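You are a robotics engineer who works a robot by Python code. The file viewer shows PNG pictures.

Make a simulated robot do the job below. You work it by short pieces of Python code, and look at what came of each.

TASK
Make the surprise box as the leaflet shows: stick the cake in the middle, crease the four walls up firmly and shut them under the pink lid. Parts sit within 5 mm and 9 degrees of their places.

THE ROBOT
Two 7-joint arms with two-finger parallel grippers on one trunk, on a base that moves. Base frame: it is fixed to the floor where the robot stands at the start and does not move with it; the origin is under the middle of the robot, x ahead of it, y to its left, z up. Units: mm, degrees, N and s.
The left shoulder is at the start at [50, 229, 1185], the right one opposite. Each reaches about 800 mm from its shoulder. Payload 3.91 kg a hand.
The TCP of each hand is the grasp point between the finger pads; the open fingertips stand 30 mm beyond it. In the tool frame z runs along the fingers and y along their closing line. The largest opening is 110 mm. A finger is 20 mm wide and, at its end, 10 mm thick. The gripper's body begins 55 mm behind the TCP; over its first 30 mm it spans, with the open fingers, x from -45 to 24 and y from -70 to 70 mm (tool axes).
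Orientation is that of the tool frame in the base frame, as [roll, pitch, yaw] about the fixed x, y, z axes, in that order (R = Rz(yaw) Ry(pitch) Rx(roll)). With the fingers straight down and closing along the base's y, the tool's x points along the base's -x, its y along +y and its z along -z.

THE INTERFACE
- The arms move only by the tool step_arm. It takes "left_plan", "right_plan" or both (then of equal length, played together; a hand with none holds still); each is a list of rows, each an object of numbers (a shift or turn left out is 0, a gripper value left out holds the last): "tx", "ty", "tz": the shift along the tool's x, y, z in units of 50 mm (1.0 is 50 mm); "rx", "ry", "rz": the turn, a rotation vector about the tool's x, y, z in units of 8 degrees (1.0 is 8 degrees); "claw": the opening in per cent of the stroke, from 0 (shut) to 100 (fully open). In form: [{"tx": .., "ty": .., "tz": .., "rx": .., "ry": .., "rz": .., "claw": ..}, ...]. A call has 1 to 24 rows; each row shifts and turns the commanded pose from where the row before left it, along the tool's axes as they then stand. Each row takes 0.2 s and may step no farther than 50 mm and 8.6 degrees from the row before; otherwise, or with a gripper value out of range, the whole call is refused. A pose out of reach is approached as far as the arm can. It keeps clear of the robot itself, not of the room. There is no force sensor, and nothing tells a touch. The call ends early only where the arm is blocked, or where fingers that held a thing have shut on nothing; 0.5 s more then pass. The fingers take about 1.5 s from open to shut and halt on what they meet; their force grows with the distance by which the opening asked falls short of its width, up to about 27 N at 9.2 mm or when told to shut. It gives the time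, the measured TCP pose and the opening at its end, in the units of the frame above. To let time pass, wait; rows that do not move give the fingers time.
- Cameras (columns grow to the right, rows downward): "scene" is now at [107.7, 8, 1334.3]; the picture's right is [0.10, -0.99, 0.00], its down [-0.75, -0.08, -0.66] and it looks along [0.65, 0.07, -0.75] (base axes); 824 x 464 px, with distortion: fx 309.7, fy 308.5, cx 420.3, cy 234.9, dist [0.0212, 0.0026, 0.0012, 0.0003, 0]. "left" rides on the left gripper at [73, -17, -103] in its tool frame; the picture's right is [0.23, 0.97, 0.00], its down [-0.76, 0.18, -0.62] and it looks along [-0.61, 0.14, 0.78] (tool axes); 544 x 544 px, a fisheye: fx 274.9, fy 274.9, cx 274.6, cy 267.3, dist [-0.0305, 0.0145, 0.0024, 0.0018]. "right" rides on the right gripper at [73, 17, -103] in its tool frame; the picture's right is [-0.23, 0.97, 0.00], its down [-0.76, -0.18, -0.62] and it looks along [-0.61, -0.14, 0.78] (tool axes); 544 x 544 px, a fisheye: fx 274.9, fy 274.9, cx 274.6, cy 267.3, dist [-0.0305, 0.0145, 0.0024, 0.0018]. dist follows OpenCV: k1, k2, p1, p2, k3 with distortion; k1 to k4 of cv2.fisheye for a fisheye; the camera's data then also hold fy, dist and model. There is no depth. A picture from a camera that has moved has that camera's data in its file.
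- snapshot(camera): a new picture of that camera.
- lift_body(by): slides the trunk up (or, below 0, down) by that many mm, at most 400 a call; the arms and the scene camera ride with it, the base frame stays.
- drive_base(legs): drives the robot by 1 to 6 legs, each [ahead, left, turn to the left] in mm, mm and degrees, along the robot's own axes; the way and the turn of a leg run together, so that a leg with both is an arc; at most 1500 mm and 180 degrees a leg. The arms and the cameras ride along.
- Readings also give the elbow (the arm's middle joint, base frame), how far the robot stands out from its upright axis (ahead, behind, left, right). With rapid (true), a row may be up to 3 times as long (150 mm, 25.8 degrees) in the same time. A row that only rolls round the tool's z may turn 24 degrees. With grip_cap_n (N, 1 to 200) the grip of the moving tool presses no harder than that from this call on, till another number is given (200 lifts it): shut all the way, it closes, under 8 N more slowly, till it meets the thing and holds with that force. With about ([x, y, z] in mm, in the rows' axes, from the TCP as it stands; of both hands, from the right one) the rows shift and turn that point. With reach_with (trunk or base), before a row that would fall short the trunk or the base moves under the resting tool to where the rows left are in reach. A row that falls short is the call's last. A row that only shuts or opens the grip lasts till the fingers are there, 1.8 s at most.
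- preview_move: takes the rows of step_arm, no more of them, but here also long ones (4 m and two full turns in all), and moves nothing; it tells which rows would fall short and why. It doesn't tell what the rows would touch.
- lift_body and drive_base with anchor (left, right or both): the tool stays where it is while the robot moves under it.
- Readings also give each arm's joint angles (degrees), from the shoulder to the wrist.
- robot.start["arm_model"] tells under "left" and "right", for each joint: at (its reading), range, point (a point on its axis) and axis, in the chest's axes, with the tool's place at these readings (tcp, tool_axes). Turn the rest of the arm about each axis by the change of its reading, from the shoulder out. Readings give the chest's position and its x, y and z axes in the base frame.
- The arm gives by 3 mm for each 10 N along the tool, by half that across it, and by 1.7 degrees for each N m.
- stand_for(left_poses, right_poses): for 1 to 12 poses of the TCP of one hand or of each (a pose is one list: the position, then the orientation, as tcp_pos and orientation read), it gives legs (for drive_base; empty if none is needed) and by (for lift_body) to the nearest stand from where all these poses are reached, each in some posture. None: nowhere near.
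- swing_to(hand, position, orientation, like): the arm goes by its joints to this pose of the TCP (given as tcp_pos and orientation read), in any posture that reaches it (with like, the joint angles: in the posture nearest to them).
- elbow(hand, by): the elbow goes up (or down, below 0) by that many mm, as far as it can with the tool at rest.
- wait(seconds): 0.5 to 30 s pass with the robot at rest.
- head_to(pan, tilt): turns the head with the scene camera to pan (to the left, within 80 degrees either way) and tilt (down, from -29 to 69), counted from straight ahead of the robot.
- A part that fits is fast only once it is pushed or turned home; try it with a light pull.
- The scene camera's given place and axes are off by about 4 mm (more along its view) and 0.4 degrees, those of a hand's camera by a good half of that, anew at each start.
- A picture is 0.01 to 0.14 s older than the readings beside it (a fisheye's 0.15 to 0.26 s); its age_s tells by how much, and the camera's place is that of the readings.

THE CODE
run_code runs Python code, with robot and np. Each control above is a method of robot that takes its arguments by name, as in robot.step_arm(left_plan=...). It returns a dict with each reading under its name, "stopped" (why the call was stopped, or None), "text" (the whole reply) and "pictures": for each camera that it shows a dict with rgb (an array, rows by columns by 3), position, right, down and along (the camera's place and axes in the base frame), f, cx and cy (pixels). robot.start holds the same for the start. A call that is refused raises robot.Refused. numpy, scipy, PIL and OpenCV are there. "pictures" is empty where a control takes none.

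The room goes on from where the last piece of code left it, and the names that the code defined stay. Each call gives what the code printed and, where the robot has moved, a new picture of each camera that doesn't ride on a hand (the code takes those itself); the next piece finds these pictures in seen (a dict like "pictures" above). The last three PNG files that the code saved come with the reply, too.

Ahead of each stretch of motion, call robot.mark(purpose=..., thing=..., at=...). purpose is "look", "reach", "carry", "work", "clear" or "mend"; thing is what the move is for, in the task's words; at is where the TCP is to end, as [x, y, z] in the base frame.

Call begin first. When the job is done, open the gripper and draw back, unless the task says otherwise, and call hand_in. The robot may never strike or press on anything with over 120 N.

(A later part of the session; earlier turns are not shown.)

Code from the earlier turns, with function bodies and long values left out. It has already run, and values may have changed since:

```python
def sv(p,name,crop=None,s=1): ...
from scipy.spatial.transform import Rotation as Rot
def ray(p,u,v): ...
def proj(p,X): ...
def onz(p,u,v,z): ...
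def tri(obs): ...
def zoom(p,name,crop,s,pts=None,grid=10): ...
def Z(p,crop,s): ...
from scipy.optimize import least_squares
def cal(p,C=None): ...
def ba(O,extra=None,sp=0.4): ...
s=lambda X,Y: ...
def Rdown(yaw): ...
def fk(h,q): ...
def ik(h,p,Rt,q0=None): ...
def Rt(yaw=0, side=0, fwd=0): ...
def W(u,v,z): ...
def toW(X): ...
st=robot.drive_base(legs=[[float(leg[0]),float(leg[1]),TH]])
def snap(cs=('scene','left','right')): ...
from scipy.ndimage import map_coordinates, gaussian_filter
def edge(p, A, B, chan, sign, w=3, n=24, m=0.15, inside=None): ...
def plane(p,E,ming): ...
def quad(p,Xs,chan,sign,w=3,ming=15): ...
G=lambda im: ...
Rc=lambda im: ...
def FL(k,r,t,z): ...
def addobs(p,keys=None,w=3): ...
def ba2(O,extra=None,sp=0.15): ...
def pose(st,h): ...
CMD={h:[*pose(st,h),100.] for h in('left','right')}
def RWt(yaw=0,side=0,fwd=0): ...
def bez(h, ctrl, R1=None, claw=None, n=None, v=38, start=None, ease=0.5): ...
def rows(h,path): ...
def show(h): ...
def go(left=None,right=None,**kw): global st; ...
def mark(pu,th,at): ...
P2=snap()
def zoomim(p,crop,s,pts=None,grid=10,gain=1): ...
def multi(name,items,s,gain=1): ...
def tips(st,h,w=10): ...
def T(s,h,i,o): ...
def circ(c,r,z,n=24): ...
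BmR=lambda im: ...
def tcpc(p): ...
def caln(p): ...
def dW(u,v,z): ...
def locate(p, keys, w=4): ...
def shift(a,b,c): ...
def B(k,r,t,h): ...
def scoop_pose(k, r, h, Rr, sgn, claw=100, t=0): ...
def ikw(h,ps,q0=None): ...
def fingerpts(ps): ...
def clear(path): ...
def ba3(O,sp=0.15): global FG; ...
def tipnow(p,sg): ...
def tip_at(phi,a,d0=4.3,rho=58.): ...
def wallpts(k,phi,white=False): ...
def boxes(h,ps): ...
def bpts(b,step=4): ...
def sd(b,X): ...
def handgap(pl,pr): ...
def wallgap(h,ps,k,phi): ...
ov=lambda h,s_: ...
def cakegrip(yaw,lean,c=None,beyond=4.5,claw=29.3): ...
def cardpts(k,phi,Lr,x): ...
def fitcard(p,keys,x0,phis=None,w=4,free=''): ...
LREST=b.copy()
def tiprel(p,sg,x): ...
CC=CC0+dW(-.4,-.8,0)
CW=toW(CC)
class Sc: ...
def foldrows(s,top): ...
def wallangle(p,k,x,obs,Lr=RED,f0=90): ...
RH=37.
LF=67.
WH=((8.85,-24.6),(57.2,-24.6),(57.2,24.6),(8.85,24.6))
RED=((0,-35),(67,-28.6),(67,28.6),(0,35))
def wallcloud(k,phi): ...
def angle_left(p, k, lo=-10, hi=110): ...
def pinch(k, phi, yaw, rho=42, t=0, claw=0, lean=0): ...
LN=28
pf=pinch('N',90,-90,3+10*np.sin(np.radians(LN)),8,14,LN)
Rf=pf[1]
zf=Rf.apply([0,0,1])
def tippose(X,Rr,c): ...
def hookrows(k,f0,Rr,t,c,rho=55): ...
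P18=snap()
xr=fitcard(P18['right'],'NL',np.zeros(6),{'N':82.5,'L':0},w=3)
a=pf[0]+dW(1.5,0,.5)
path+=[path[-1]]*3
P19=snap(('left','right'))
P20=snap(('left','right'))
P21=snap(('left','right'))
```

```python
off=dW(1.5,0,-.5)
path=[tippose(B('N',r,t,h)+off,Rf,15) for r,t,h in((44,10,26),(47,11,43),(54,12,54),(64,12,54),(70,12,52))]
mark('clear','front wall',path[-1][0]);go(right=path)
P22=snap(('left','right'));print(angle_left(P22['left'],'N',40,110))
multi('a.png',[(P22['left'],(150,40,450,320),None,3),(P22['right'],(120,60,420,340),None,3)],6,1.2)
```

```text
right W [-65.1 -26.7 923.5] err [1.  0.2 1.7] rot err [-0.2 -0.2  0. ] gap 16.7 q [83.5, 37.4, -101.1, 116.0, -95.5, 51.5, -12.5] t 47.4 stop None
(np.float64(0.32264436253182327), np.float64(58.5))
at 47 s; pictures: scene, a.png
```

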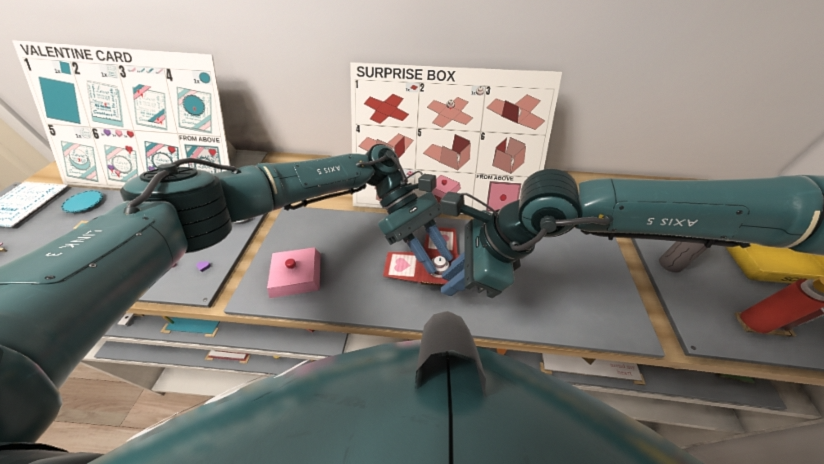

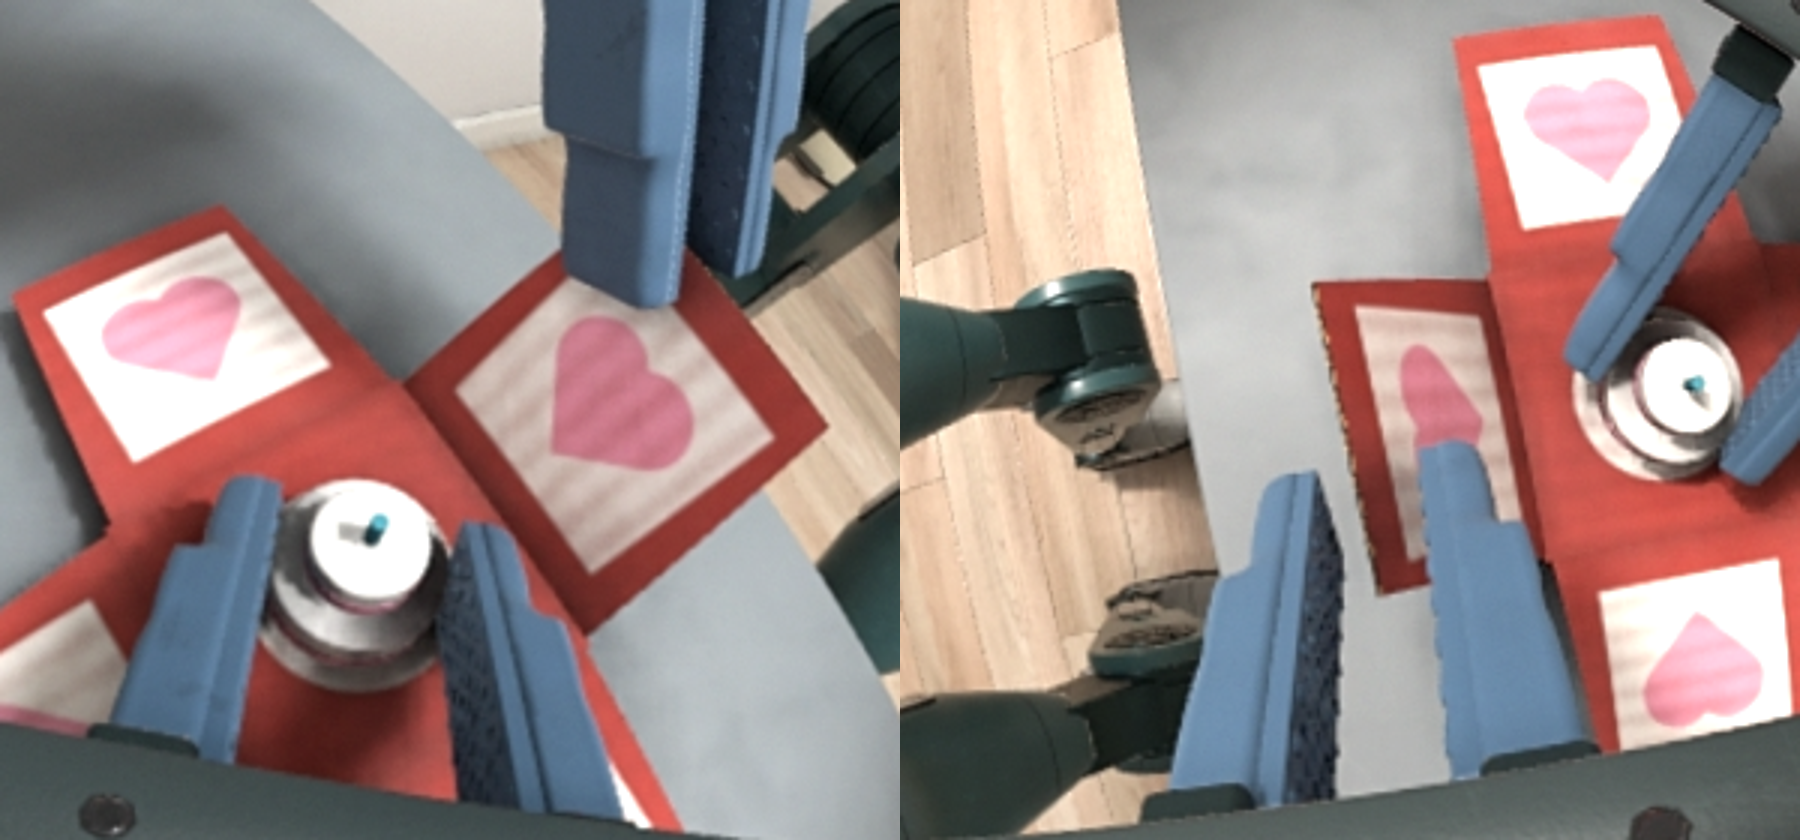

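```python
offN=dW(1.5,0,-.7)
def pN(f,c=0):
    p=pinch('N',f,-90,43,14,c,LN);p[0]=p[0]+offN;return p
gR=cakegrip(90,52,claw=50);obs=[gR[0]-gR[1].apply([0,0,62]),gR[1],50]
for f in(90,105,120,135): print(f,*ikw('right',pN(f),st['right_joint angles']),handgap(obs,pN(f)))
path=[tippose(B('N',r,t,h)+offN,Rf,15) for r,t,h in((58,13,51),(45,14,47))]+[pN(90,15),pN(90,0)]
l0=[LREST,CMD['left'][1],0];zl=l0[1].apply([0,0,1])
lp=[l0,[l0[0],l0[1],39]];lp+=bez('left',[l0[0]-zl*22],n=2,start=lp[-1],ease=0);lp+=bez('left',[l0[0]-zl*55,obs[0]],obs[1],50,n=7,start=lp[-1],ease=.3)
print([handgap(p,pN(90))[0].item() for p in lp],[wallgap('left',p,'N',90)[0].item() for p in lp])
print(robot.preview_move(left_plan=rows('left',lp+[lp[-1]]*6),right_plan=rows('right',[pN(90)]*len(lp)+[pN(f) for f in(98,106,114,122,130,135)]))['text'])
mark('reach','front wall',path[-1][0]);go(right=path)
P23=snap(('left','right'));print(angle_left(P23['left'],'N',70,110))
mark('clear','cake',obs[0]);go(left=lp)
P24=snap()
multi('a.png',[(P24['left'],(100,40,450,320),None,3),(P24['right'],(150,60,420,340),None,3)],6,1.2)
```

```text
90 [  82.   36. -100.  108.  -92.   51.  -20.] 0.0 [ 310. -394.  -40.] (np.float64(44.6), 'tip1', 'tip-1')
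105 [ 77.  31. -94.  93. -74.  63. -32.] 0.0 [ 319. -372.  -62.] (np.float64(44.4), 'tip1', 'tip-1')
120 [ 73.  24. -88.  74. -63.  78. -39.] 0.0 [ 329. -336.  -85.] (np.float64(45.6), 'tip1', 'tip-1')
135 [ 69.  14. -84.  52. -58.  94. -44.] 0.0 [ 336. -284. -108.] (np.float64(50.3), 'tip1', 'tip-1')
[27.8, 27.8, 28.0, 31.3, 33.9, 36.6, 39.5, 41.2, 42.4, 43.5, 44.6] [23.2, 7.3, 13.1, 18.9, 17.7, 19.7, 18.7, 15.1, 11.2, 8.8, 8.6]
every row is in reach
right W [-33.3 -29.4 913.1] err [-0.2 -0.4  1.3] rot err [-0.2 -0.   0.1] gap 0.3 q [82.1, 35.7, -100.1, 108.1, -91.2, 51.7, -20.3] t 48.8 stop None
(np.float64(0.2457868309476862), np.float64(91.0))
left W [ -0.   68.3 911.3] err [-2.4  1.2  0.1] rot err [-0.1  0.2  0.3] gap 55.2 q [72.0, 47.4, -95.1, 100.0, -58.7, 37.7, -63.0] t 51.6 stop None
at 52 s; pictures: scene, a.png
```

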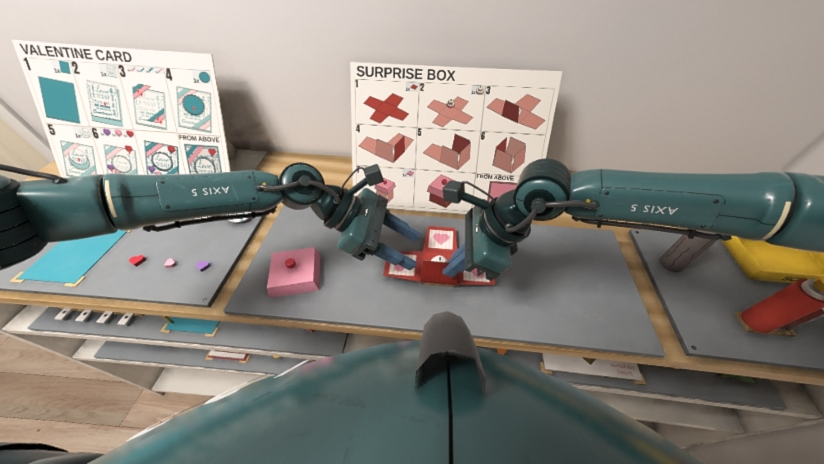

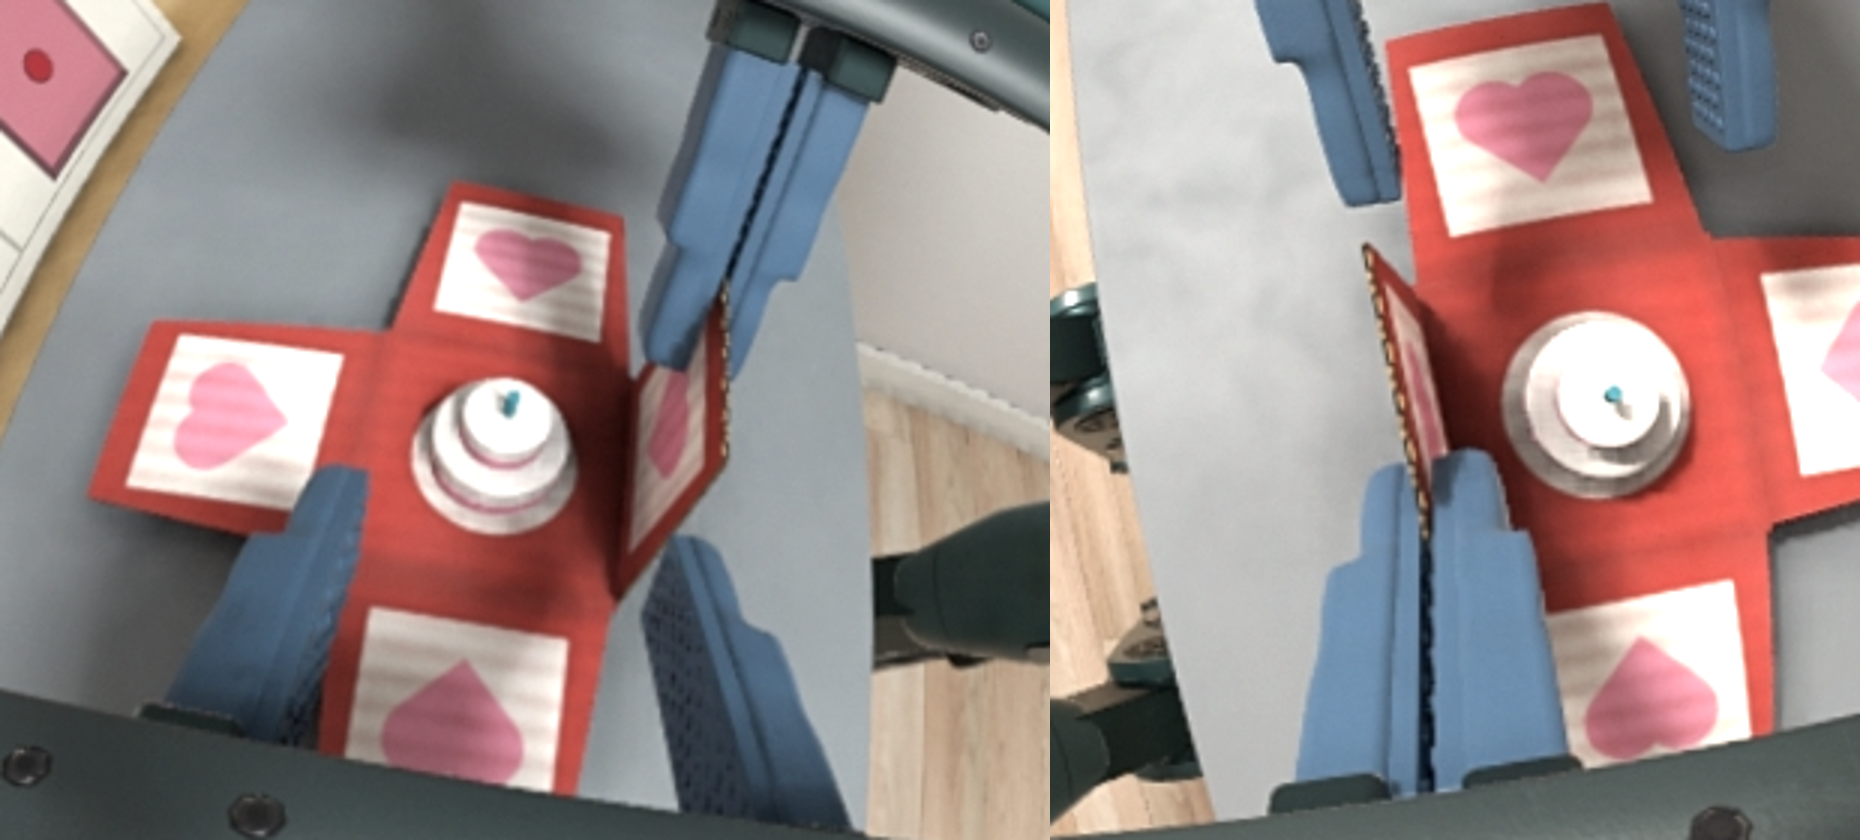

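```python
x24=fitcard(P24['left'],'RFL',np.zeros(6));x24r=fitcard(P24['right'],'LF',np.zeros(6))
a_=Z(cal(P24['left']),(100,40),3)
for hh in(29,31,33,35): print(hh,(proj(cal(P24['left']),CC+dW(*x24[:3])+[0,0,hh])[0]+.5-[100,40])*3)
mark('work','front wall',pN(134)[0])
go(right=[pN(f) for f in(96,104,112,119,124,127)])
P25=snap(('left','right'));x25=fitcard(P25['left'],'RFL',x24)
multi('a.png',[(P25['left'],(150,60,400,300),cardpts('N',127,RED,x25),4),(P25['right'],(180,100,400,340),None,4)],6,1.2)
multi('b.png',[(P24['left'],(240,150,300,210),None,12)],6,1)
```

```text
left 10 pts rms 0.56 card [-0.77  0.65  1.16  0.13 -0.06  1.11]
right 8 pts rms 0.76 card [ 0.39  0.73  0.96 -0.39 -0.5   0.36]
29 [515.54 400.9 ]
31 [517.12 396.4 ]
33 [518.73 391.82]
35 [520.37 387.17]
right W [  8.8 -29.7 899.3] err [ 0.  -0.7  1.5] rot err [-0.1  0.2  0. ] gap 0.2 q [74.4, 19.7, -92.4, 64.7, -54.4, 82.6, -42.7] t 53.3 stop None
left 6 pts rms 0.55 card [-0.47 -1.21  1.8   0.44 -0.91  0.18]
at 53 s; pictures: scene, a.png, b.png
```

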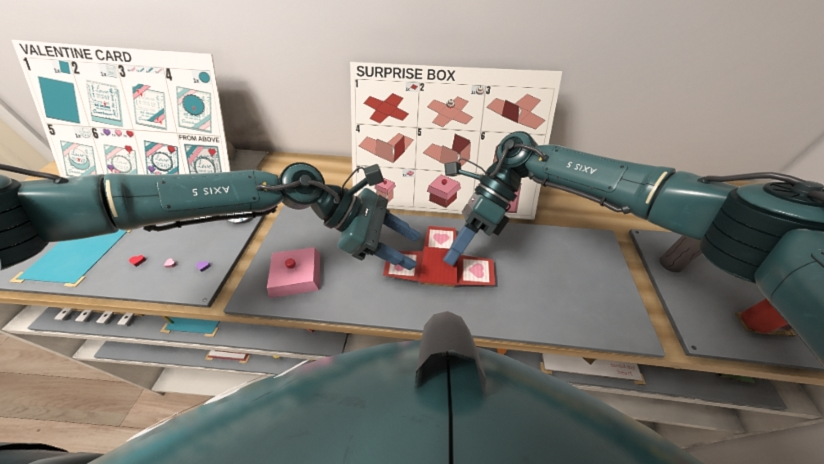

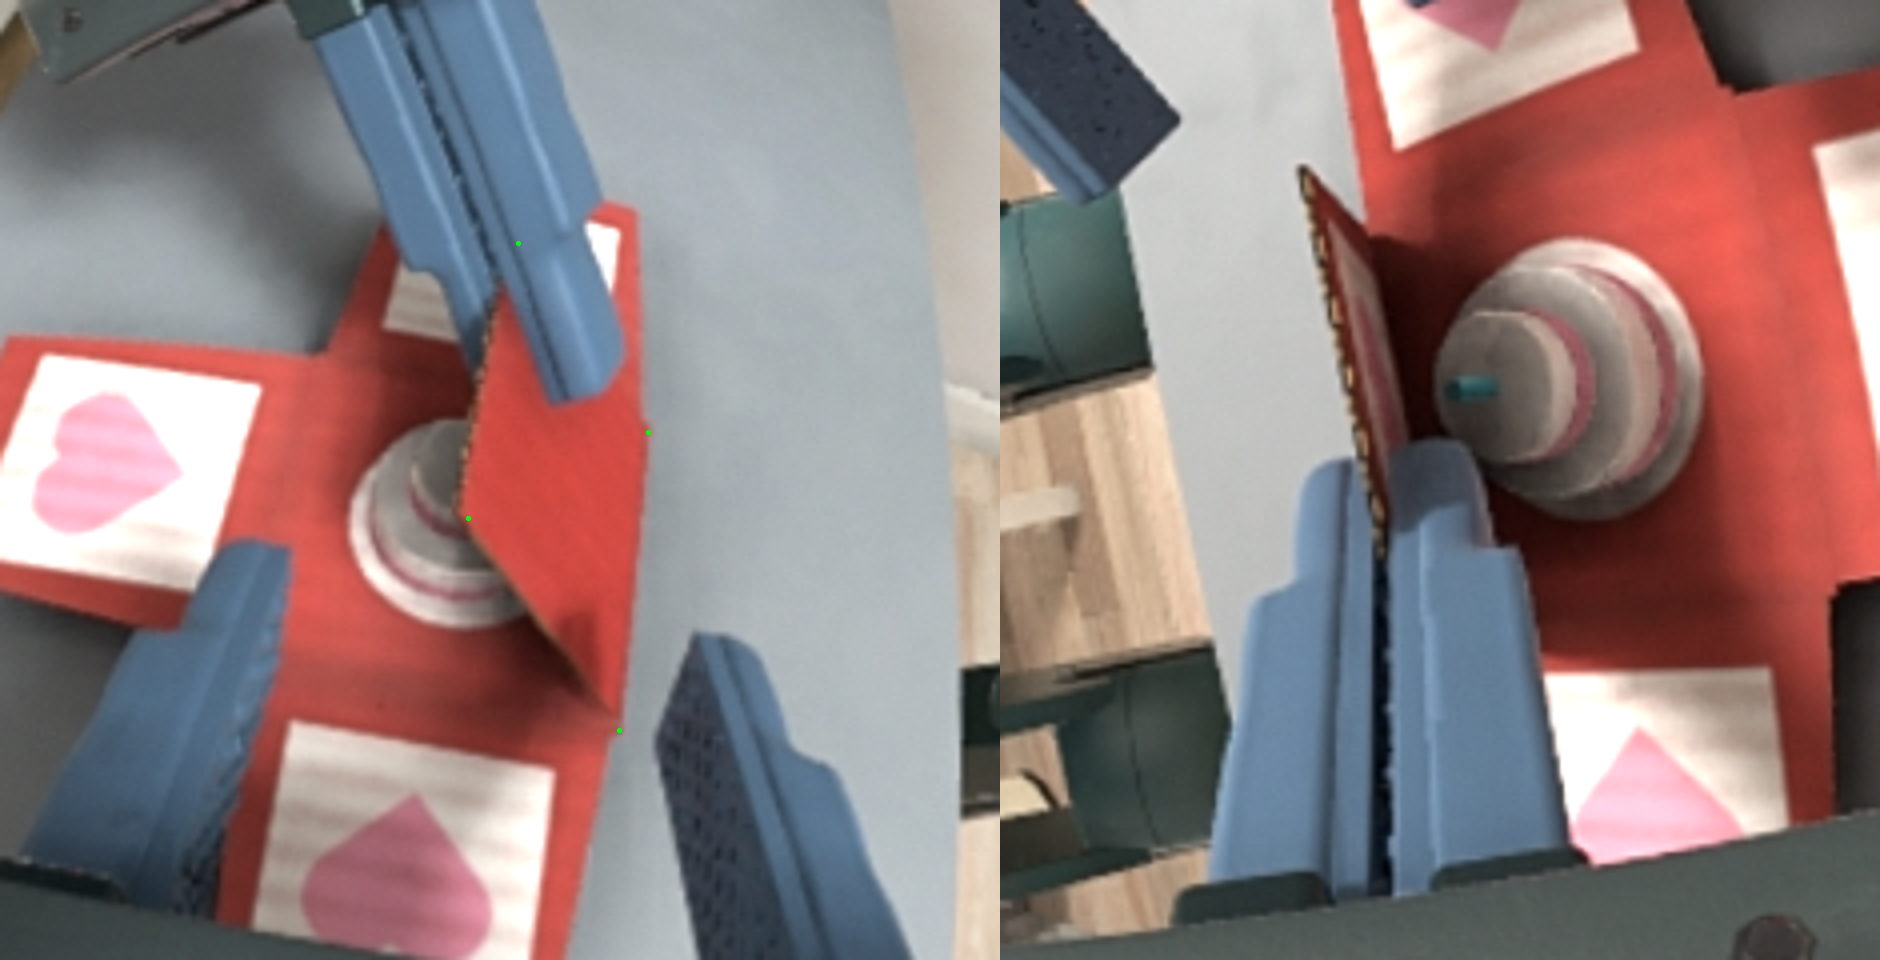

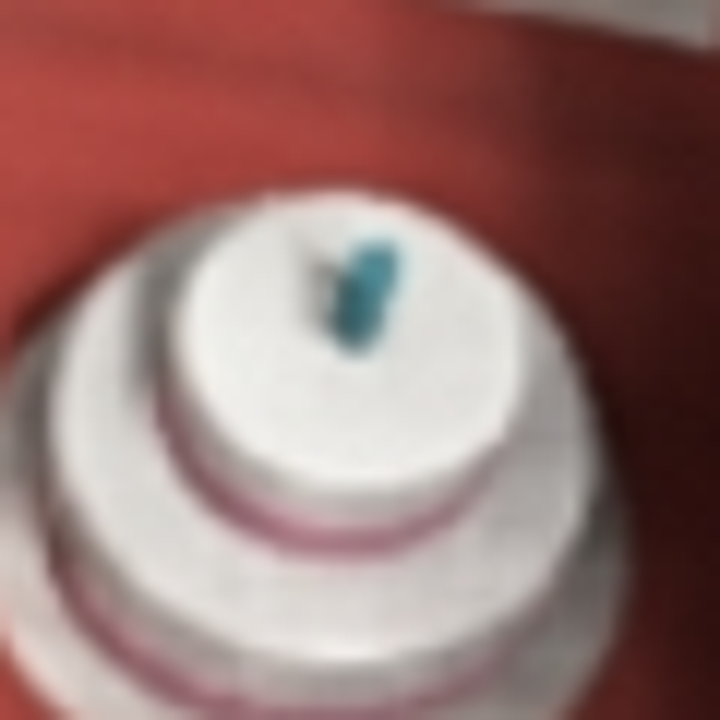

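```python
go(right=[pN(f) for f in(131,134,134)])
P26=snap(('left','right'))
mark('work','front wall',pN(88)[0])
go(right=[pN(f) for f in(129,121,113,105,97,91,88)]+[pN(88,30)])
P27=snap(('left','right'));x27=fitcard(P27['left'],'RFL',x24)
def angle_any(p,k,x,lo=40,hi=110):
    q=cal(p);g=p['rgb'][...,1].astype(float)/(p['rgb'][...,0].astype(float)+10);best=[]
    ts=np.linspace(-22,22,14);ls=np.linspace(11,55,14)
    def ring(d): return [(8.85+d,t) for t in ts]+[(57.2-d,t) for t in ts]+[(l,-24.6+d) for l in ls]+[(l,24.6-d) for l in ls]
    for f in np.arange(lo,hi,.25):
        v=[map_coordinates(g,proj(q,cardpts(k,f,ring(d),x)).T[::-1],order=1) for d in(1.2,-1.2)];best.append((round(float(np.clip(v[0]-v[1],-.1,.4).mean()),3),float(f)))
    return max(best)
sc,f=angle_any(P27['left'],'N',x27);print(sc,f)
multi('a.png',[(P26['left'],(150,60,400,300),cardpts('N',135,RED,x25),4),(P26['right'],(180,100,400,340),None,4)],6,1.2)
multi('b.png',[(P27['left'],(150,60,400,300),cardpts('N',f,RED,x27),4),(P27['right'],(180,100,400,340),None,4)],6,1.2)
```

```text
right W [ 14.8 -28.9 893.4] err [-0.4  0.   1.1] rot err [-0.1  0.3  0.3] gap 0.2 q [72.8, 14.9, -91.9, 53.5, -50.8, 90.1, -45.3] t 53.9 stop None
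right W [-36.2 -30.4 912.3] err [-0.7 -1.4  0.5] rot err [-0.1  0.1  0.1] gap 33.3 q [83.8, 36.0, -102.5, 110.1, -94.0, 49.3, -17.7] t 56.0 stop None
left 8 pts rms 0.45 card [ 2.32 -0.73  2.08  0.15 -0.43  1.31]
0.265 73.0
at 56 s; pictures: scene, a.png, b.png
```

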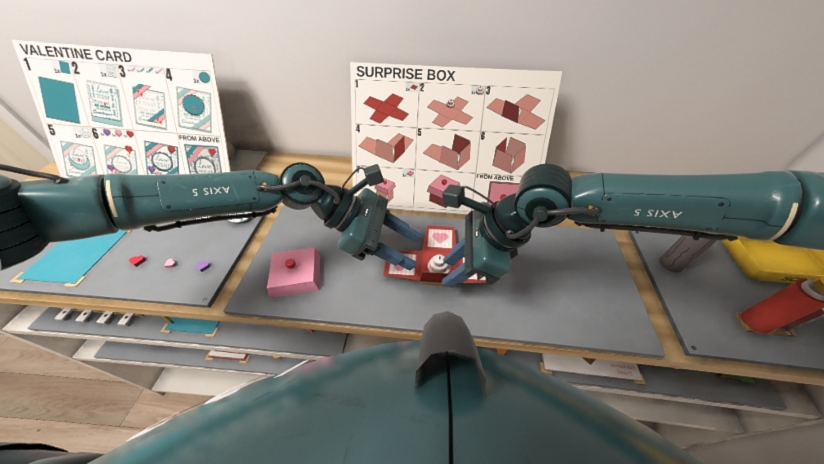

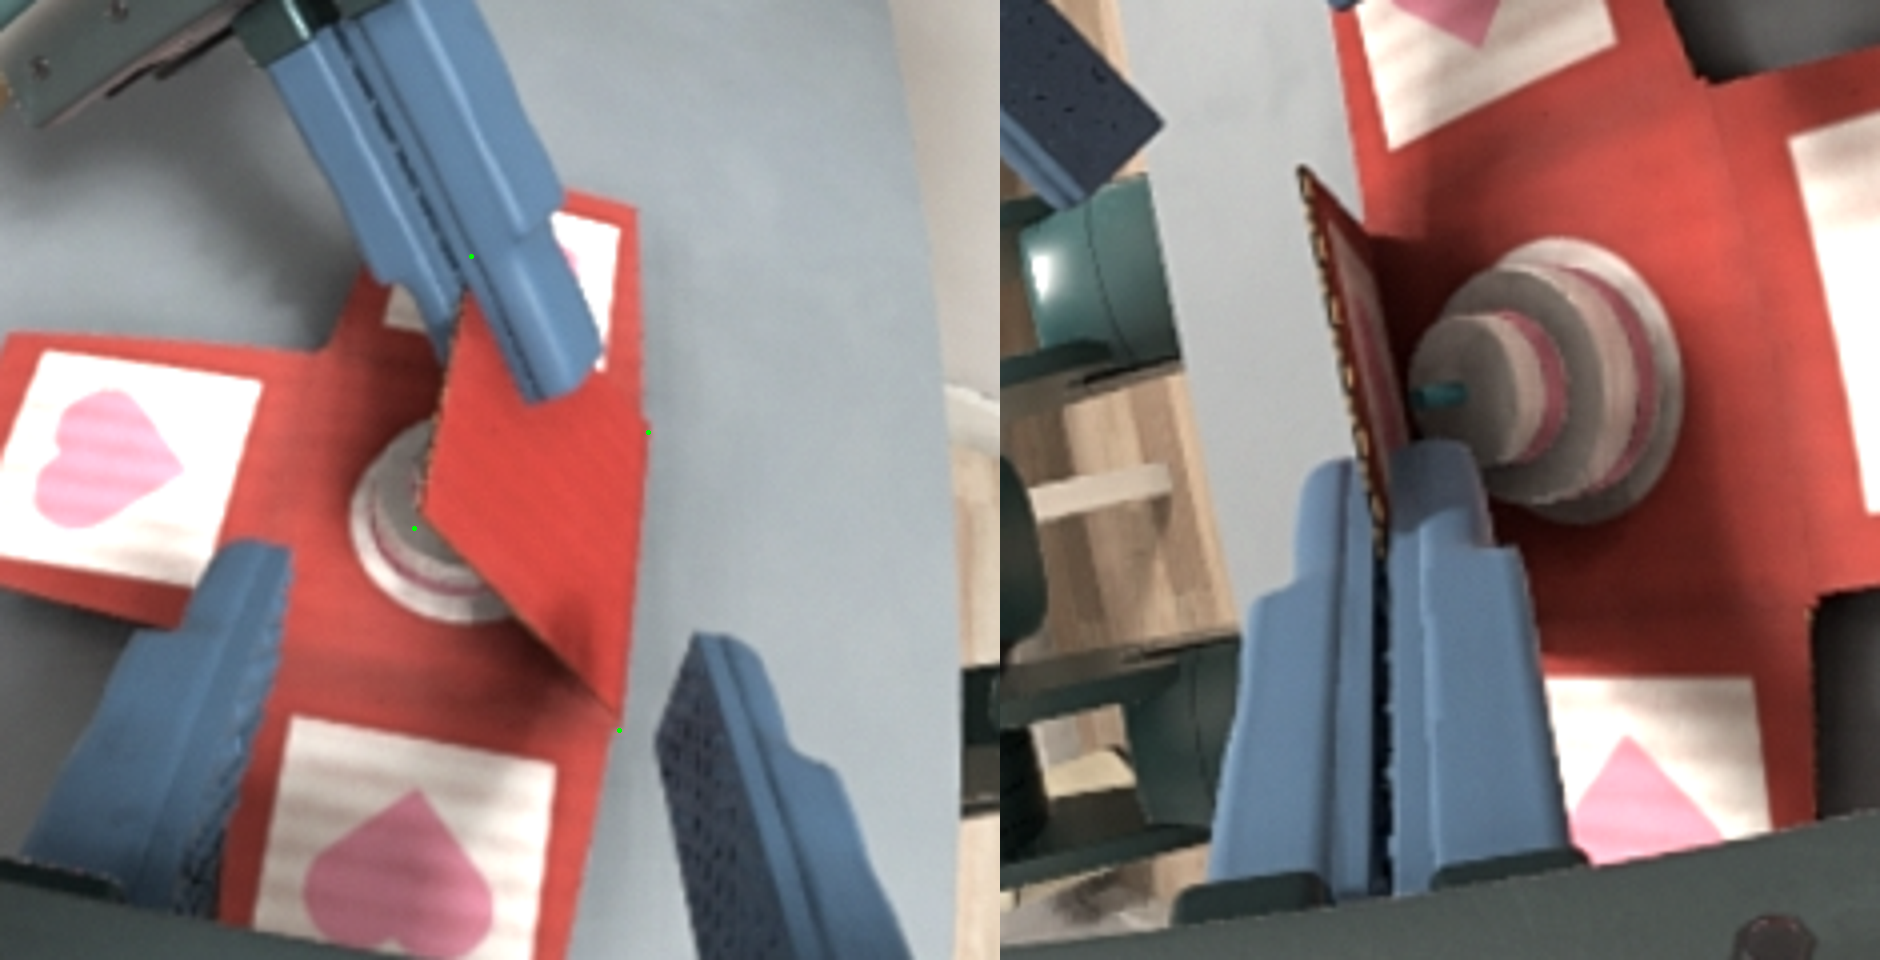

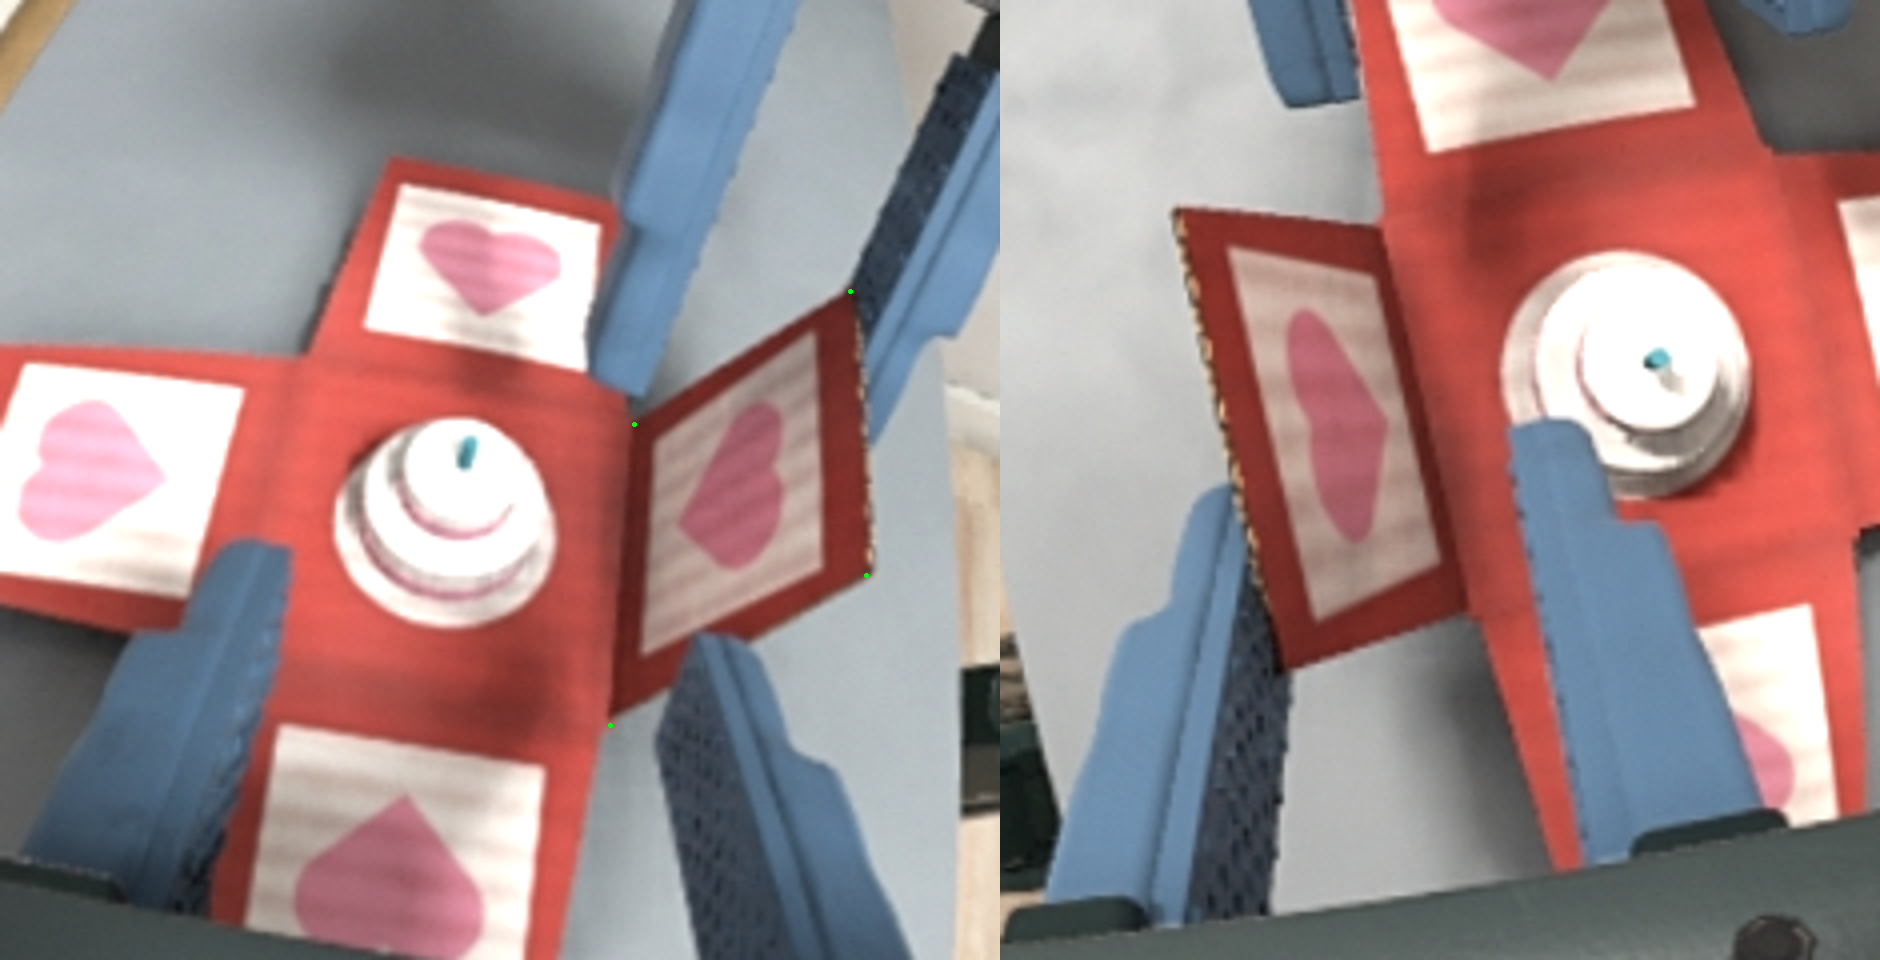

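```python
def cmdoff(p,x):
    # where the card's centre is in the commanded frame of that hand, relative to CC
    h=p['cam'];return toW(CMD[h][0])-toW(tcpc(p))+x[:3]
cl=cmdoff(P27['left'],x27);print('card in left cmd frame',cl,'before',cmdoff(P24['left'],x24))
gR=cakegrip(90,52,CC+dW(cl[0],cl[1],1.2),claw=38)
RR=RWt(0,40);ps=scoop_pose('R',113,3,RR,-1)
p0=CMD['right'][0];first=[p0+dW(-3,-8,22),CMD['right'][1],30]
pr=[first]+bez('right',[p0+dW(0,-40,45),ps[0]+dW(0,-5,45),ps[0]],RR,100,n=14,start=first,ease=.3)
pl_=[CMD['left'][:2]+[38]]*1+bez('left',[gR[0]-gR[1].apply([0,0,22])],claw=38,n=14)
print([handgap(a,b)[0].item() for a,b in zip(pl_,pr)]);print([wallgap('right',b,'N',73)[0].item() for b in pr]);print([wallgap('left',b,'N',75)[0].item() for b in pl_+[gR]])
print(robot.preview_move(left_plan=rows('left',pl_),right_plan=rows('right',pr))['text'])
```

```text
card in left cmd frame [ 5.36 -0.17  1.66] before [2.29 0.05 1.34]
[52.8, 53.9, 56.0, 59.3, 63.5, 67.9, 71.7, 74.1, 74.8, 73.7, 70.8, 66.7, 62.2, 58.0, 53.3]
[0.7, 38.0, 37.2, 37.1, 38.6, 42.5, 48.9, 56.3, 63.7, 70.1, 71.9, 66.0, 59.4, 52.8, 46.8]
[21.6, 21.1, 20.4, 19.5, 18.5, 17.5, 16.4, 15.6, 15.4, 15.3, 15.3, 15.2, 14.6, 13.8, 13.3, 9.3]
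every row is in reach
at 56 s; pictures: scene
```

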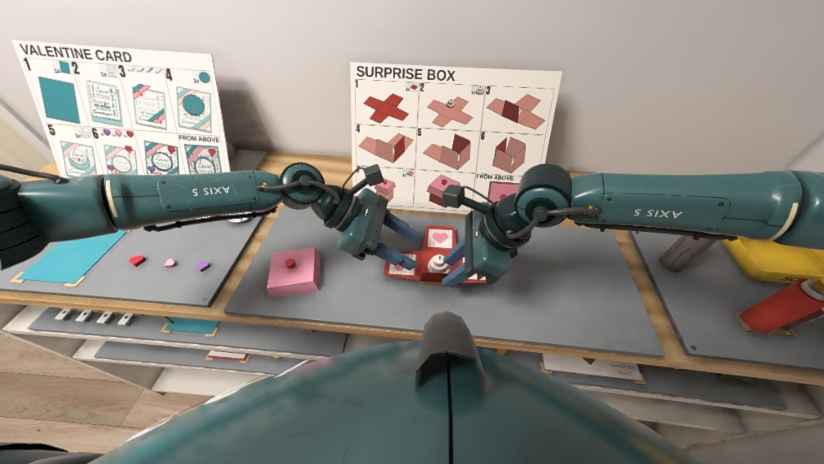

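```python
pl_=[CMD['left'][:2]+[38]]*2+bez('left',[gR[0]],claw=38,n=7)
mark('reach','right wall',ps[0]);go(left=pl_,right=pr)
P28=snap()
xl=fitcard(P28['left'],'RF',np.array([2.5,0,1,0,0,1.]));xr=fitcard(P28['right'],'RF',np.array([2.5,0,1,0,0,1.]));xs=fitcard(P28['scene'],'RFL',np.array([2.5,0,0,0,0,1.]))
print(angle_any(P28['left'],'N',xl))
print('card in left cmd',cmdoff(P28['left'],xl),'right cmd',cmdoff(P28['right'],xr),'right tip',tiprel(P28['right'],-1,xr),'left tips',tiprel(P28['left'],-1,xl),tiprel(P28['left'],1,xl))
multi('a.png',[(P28['left'],(100,60,420,320),cardpts('N',73,RED,xl),3),(P28['right'],(130,40,430,320),cardpts('N',73,RED,xr),3)],6,1.2)
```

```text
left W [  5.8  19.2 872.7] err [-2.   1.1 -1.5] rot err [-0.   0.4 -0.1] gap 42.4 q [68.6, 37.9, -96.6, 93.2, -61.5, 33.2, -62.0] t 59.6 stop None
right W [  1.7 -90.5 904.9] err [-0.8 -0.2 -0.1] rot err [-0.2  0.2  0.1] gap 109.7 q [72.5, 47.3, -91.7, 101.4, -75.4, 47.6, -138.4] t 59.6 stop None
left 8 pts rms 0.71 card [ 3.29 -0.56  1.53  0.18  0.12  1.54]
right 8 pts rms 0.6 card [ 2.01  0.08  1.5   0.27 -0.15  1.77]
scene 5 pts rms 0.33 card [ 1.72  0.4   3.36  0.49 -0.    1.63]
(0.28, 67.75)
card in left cmd [ 5.52 -1.2   2.33] right cmd [ 3.74  2.18 -0.26] right tip [  -7.45 -115.38    3.7 ] left tips [21.62 -3.61  9.8 ] [-22.43  -2.37  10.  ]
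at 60 s; pictures: scene, a.png
```

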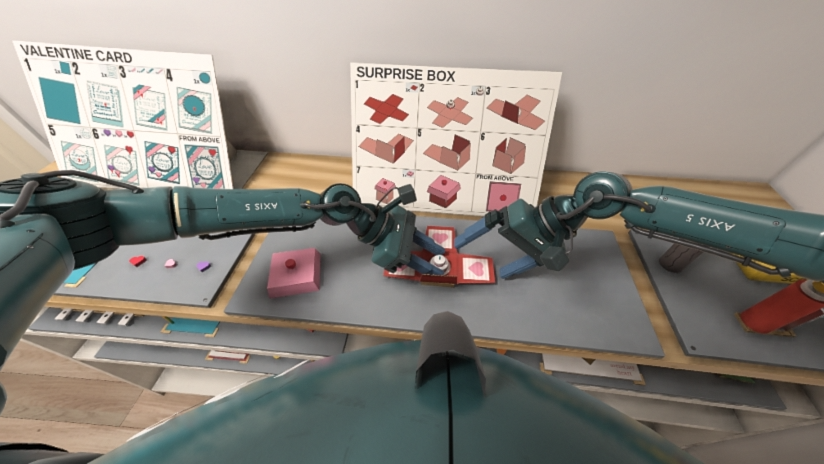

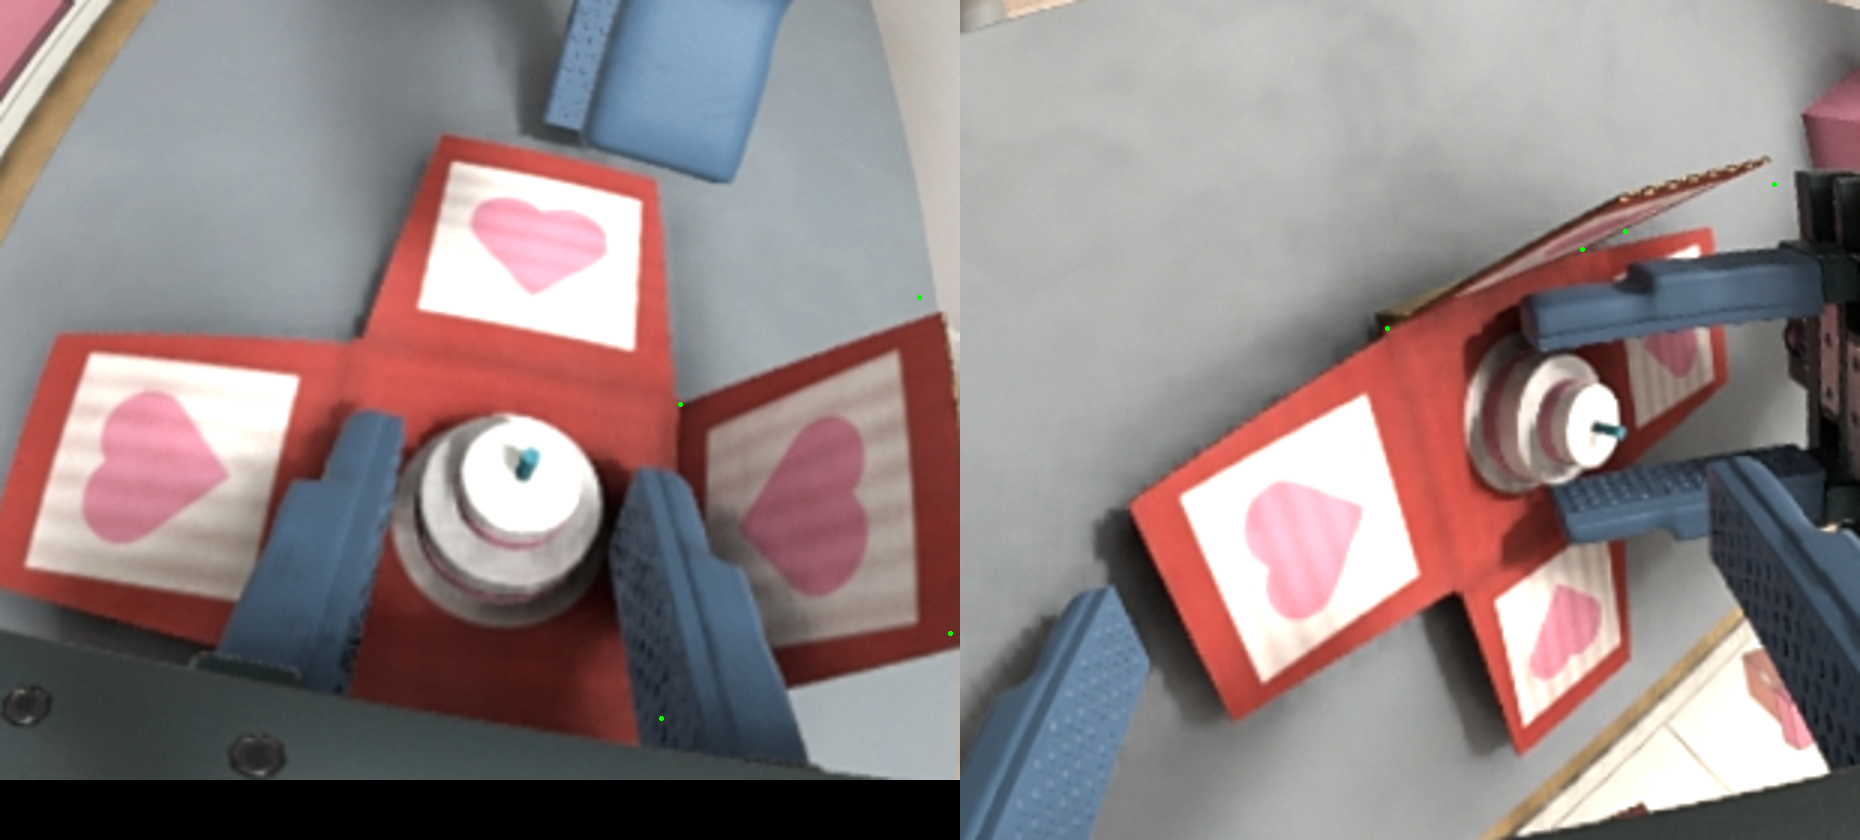

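```python
def fitflat(p,keys,x0):
    x=np.array(x0,float)
    for it in range(2):
        X=lambda x:np.array([x[0],x[1],0,0,0,x[2]])
        ob=[(k,i,o[1:]) for k in keys for i,o in enumerate(quad(p,cardpts(k,0,WH,X(x)),G,1,2,ming=20)) if o]
        r=least_squares(lambda x:np.concatenate([(proj(cal(p),cardpts(k,0,WH,X(x))[i])[0]-uv)/.2 for k,i,uv in ob]),x,loss='soft_l1');x=r.x
    return x.round(2),len(ob)
ref=fitflat(P2['scene'],'RFL',[0,0,0])[0];now=fitflat(P28['scene'],'RFL',[3,0,1])[0];print(ref,now)
d=ref-now
g0=CMD['left'][0]+dW(.3,-.6,0);cen=CC+dW(5.5,-1.2,0);dR=Rot.from_euler('z',d[2],degrees=True)
g1=cen+dR.apply(g0-cen)+dW(d[0],d[1],0);RL=dR*CMD['left'][1];LREST=g1.copy();g2=g1+dW(0,-.9,-3.8)
mark('work','surprise box card',g2)
go(left=[[g0,CMD['left'][1],38],[g0,CMD['left'][1],0],[g1+[0,0,.7],RL,0],[(g1+g2)/2,RL,0],[g2,RL,0]],grip_cap_n=25)
P29=snap();now=fitflat(P29['scene'],'RFL',[0,0,0])[0];print(now)
CC=CC+dW(now[0],now[1],0);CW=toW(CC)
xl=fitcard(P29['left'],'RF',np.array([0,0,1,0,0,0.]));xr=fitcard(P29['right'],'RF',np.array([0,0,1,0,0,0.]));tr=tiprel(P29['right'],-1,xr);print('right tip',tr)
sR=Sc('right','R',40,-1,(-tr[1],tr[2],tr[0]))
def pol(f,rho): f=np.radians(f);return RH+rho*np.cos(f)+.8*np.sin(f),-.8+rho*np.sin(f)-.8*np.cos(f)
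def tip_at(phi,a,d0=4.3,rho=57.):
    if phi>=90-a: return np.array(pol(phi,rho))
    d=np.interp(phi,[55-a,90-a],[d0,LF-rho]);A=np.radians(a)
    return np.array(pol(phi,LF))+d*np.array([-np.sin(A),-np.cos(A)])
pl=[CC+dW(*(toW(tcpc(P29['left']))-CW-xl[:3])),RL,30]
for f,rho in((50,57),(60,45),(68,33),(75,22),(82,14),(95,10),(135,10),(135,20),(110,20)):
    print(f,rho,[(handgap(pl,sR.at(*pol(f,rho),c)),round(sd(boxes('right',sR.at(*pol(f,rho),c))['tip1'],wallcloud('R',f)),1)) for c in(70,62)])
```

```text
[ 0.4   0.72 -0.08] [3.73 0.03 1.61]
left W [  4.   17.9 872.7] err [-1.3  0.6  2.3] rot err [-0.2 -0.1  0.2] gap 31.9 q [68.0, 37.5, -95.9, 92.6, -61.0, 34.5, -63.8] t 61.0 stop None
[ 4.12 -0.47  1.54]
left 8 pts rms 0.65 card [-0.91 -0.66  2.27  0.19  0.1   1.63]
right 8 pts rms 0.57 card [-2.06 -0.16  1.66  0.25 -0.13  1.86]
right tip [  -7.84 -114.39    4.01]
50 57 [((np.float64(55.1), 'body', 'tip1'), np.float64(76.6)), ((np.float64(58.6), 'fin-1', 'tip1'), np.float64(67.8))]
60 45 [((np.float64(40.3), 'body', 'tip1'), np.float64(72.8)), ((np.float64(45.7), 'body', 'tip1'), np.float64(64.0))]
68 33 [((np.float64(28.7), 'body', 'tip1'), np.float64(67.3)), ((np.float64(33.6), 'fin-1', 'tip1'), np.float64(58.7))]
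75 22 [((np.float64(22.6), 'body', 'tip1'), np.float64(61.3)), ((np.float64(22.3), 'fin-1', 'tip1'), np.float64(53.1))]
82 14 [((np.float64(14.6), 'fin-1', 'tip1'), np.float64(54.6)), ((np.float64(14.2), 'fin-1', 'tip1'), np.float64(46.9))]
95 10 [((np.float64(9.9), 'fin-1', 'tip1'), np.float64(41.7)), ((np.float64(9.6), 'fin-1', 'tip1'), np.float64(34.2))]
135 10 [((np.float64(4.2), 'fin-1', 'tip1'), np.float64(21.2)), ((np.float64(3.9), 'fin-1', 'tip1'), np.float64(12.4))]
135 20 [((np.float64(3.1), 'root-1', 'tip1'), np.float64(31.2)), ((np.float64(5.1), 'fin-1', 'tip1'), np.float64(22.4))]
110 20 [((np.float64(10.9), 'root-1', 'tip1'), np.float64(36.8)), ((np.float64(13.0), 'fin-1', 'tip1'), np.float64(28.0))]
at 61 s; pictures: scene
```

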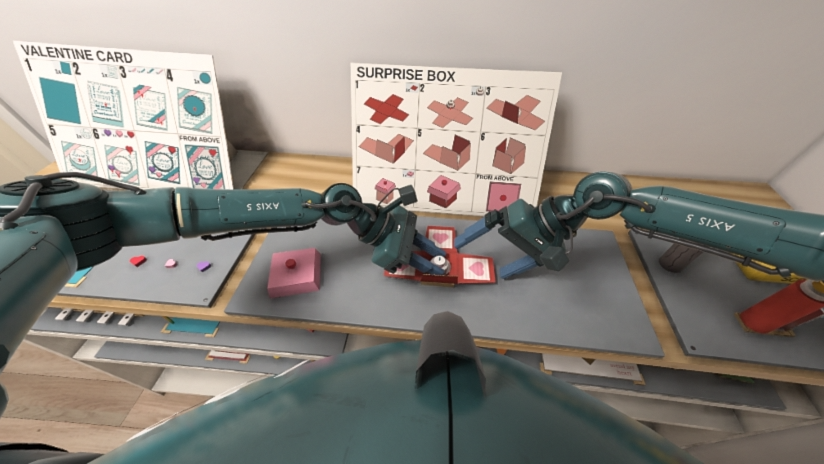

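```python
qa=[68.6,37.9,-96.6,93.2,-61.5,33.2,-62.0];qb=st['left_joint angles']
A_,B_=fk('left',qa),fk('left',qb);print(B_[0]-A_[0],B_[0]+B_[1].apply([0,0,27])-A_[0]-A_[1].apply([0,0,27]),np.degrees((B_[1]*A_[1].inv()).as_rotvec()))
print('left tips',tiprel(P29['left'],-1,xl),tiprel(P29['left'],1,xl))
P29b=snap();print(shift(P28['right'],P29['right'],(195,160,290,275)),shift(P28['right'],P29b['right'],(195,160,290,275)))
c=CC+dW(*xl[:3]);c2=CC+dW(*xr[:3])
multi('a.png',[(P29b['left'],(170,130,370,300),circ(c,10,c[2]+23)+circ(c,16.5,c[2]),5),(P29b['right'],(260,110,400,250),circ(c2,10,c2[2]+23)+circ(c2,16.5,c2[2]),6)],6,1.2)
```

```text
[-2.   -1.56 -1.25] [-2.5  -1.57 -1.22] [-0.07 -0.19 -1.49]
left tips [14.27 -4.56  9.98] [-19.25  -2.76   9.85]
[-0.84  1.2 ] [-0.83  1.2 ]
at 61 s; pictures: a.png
```

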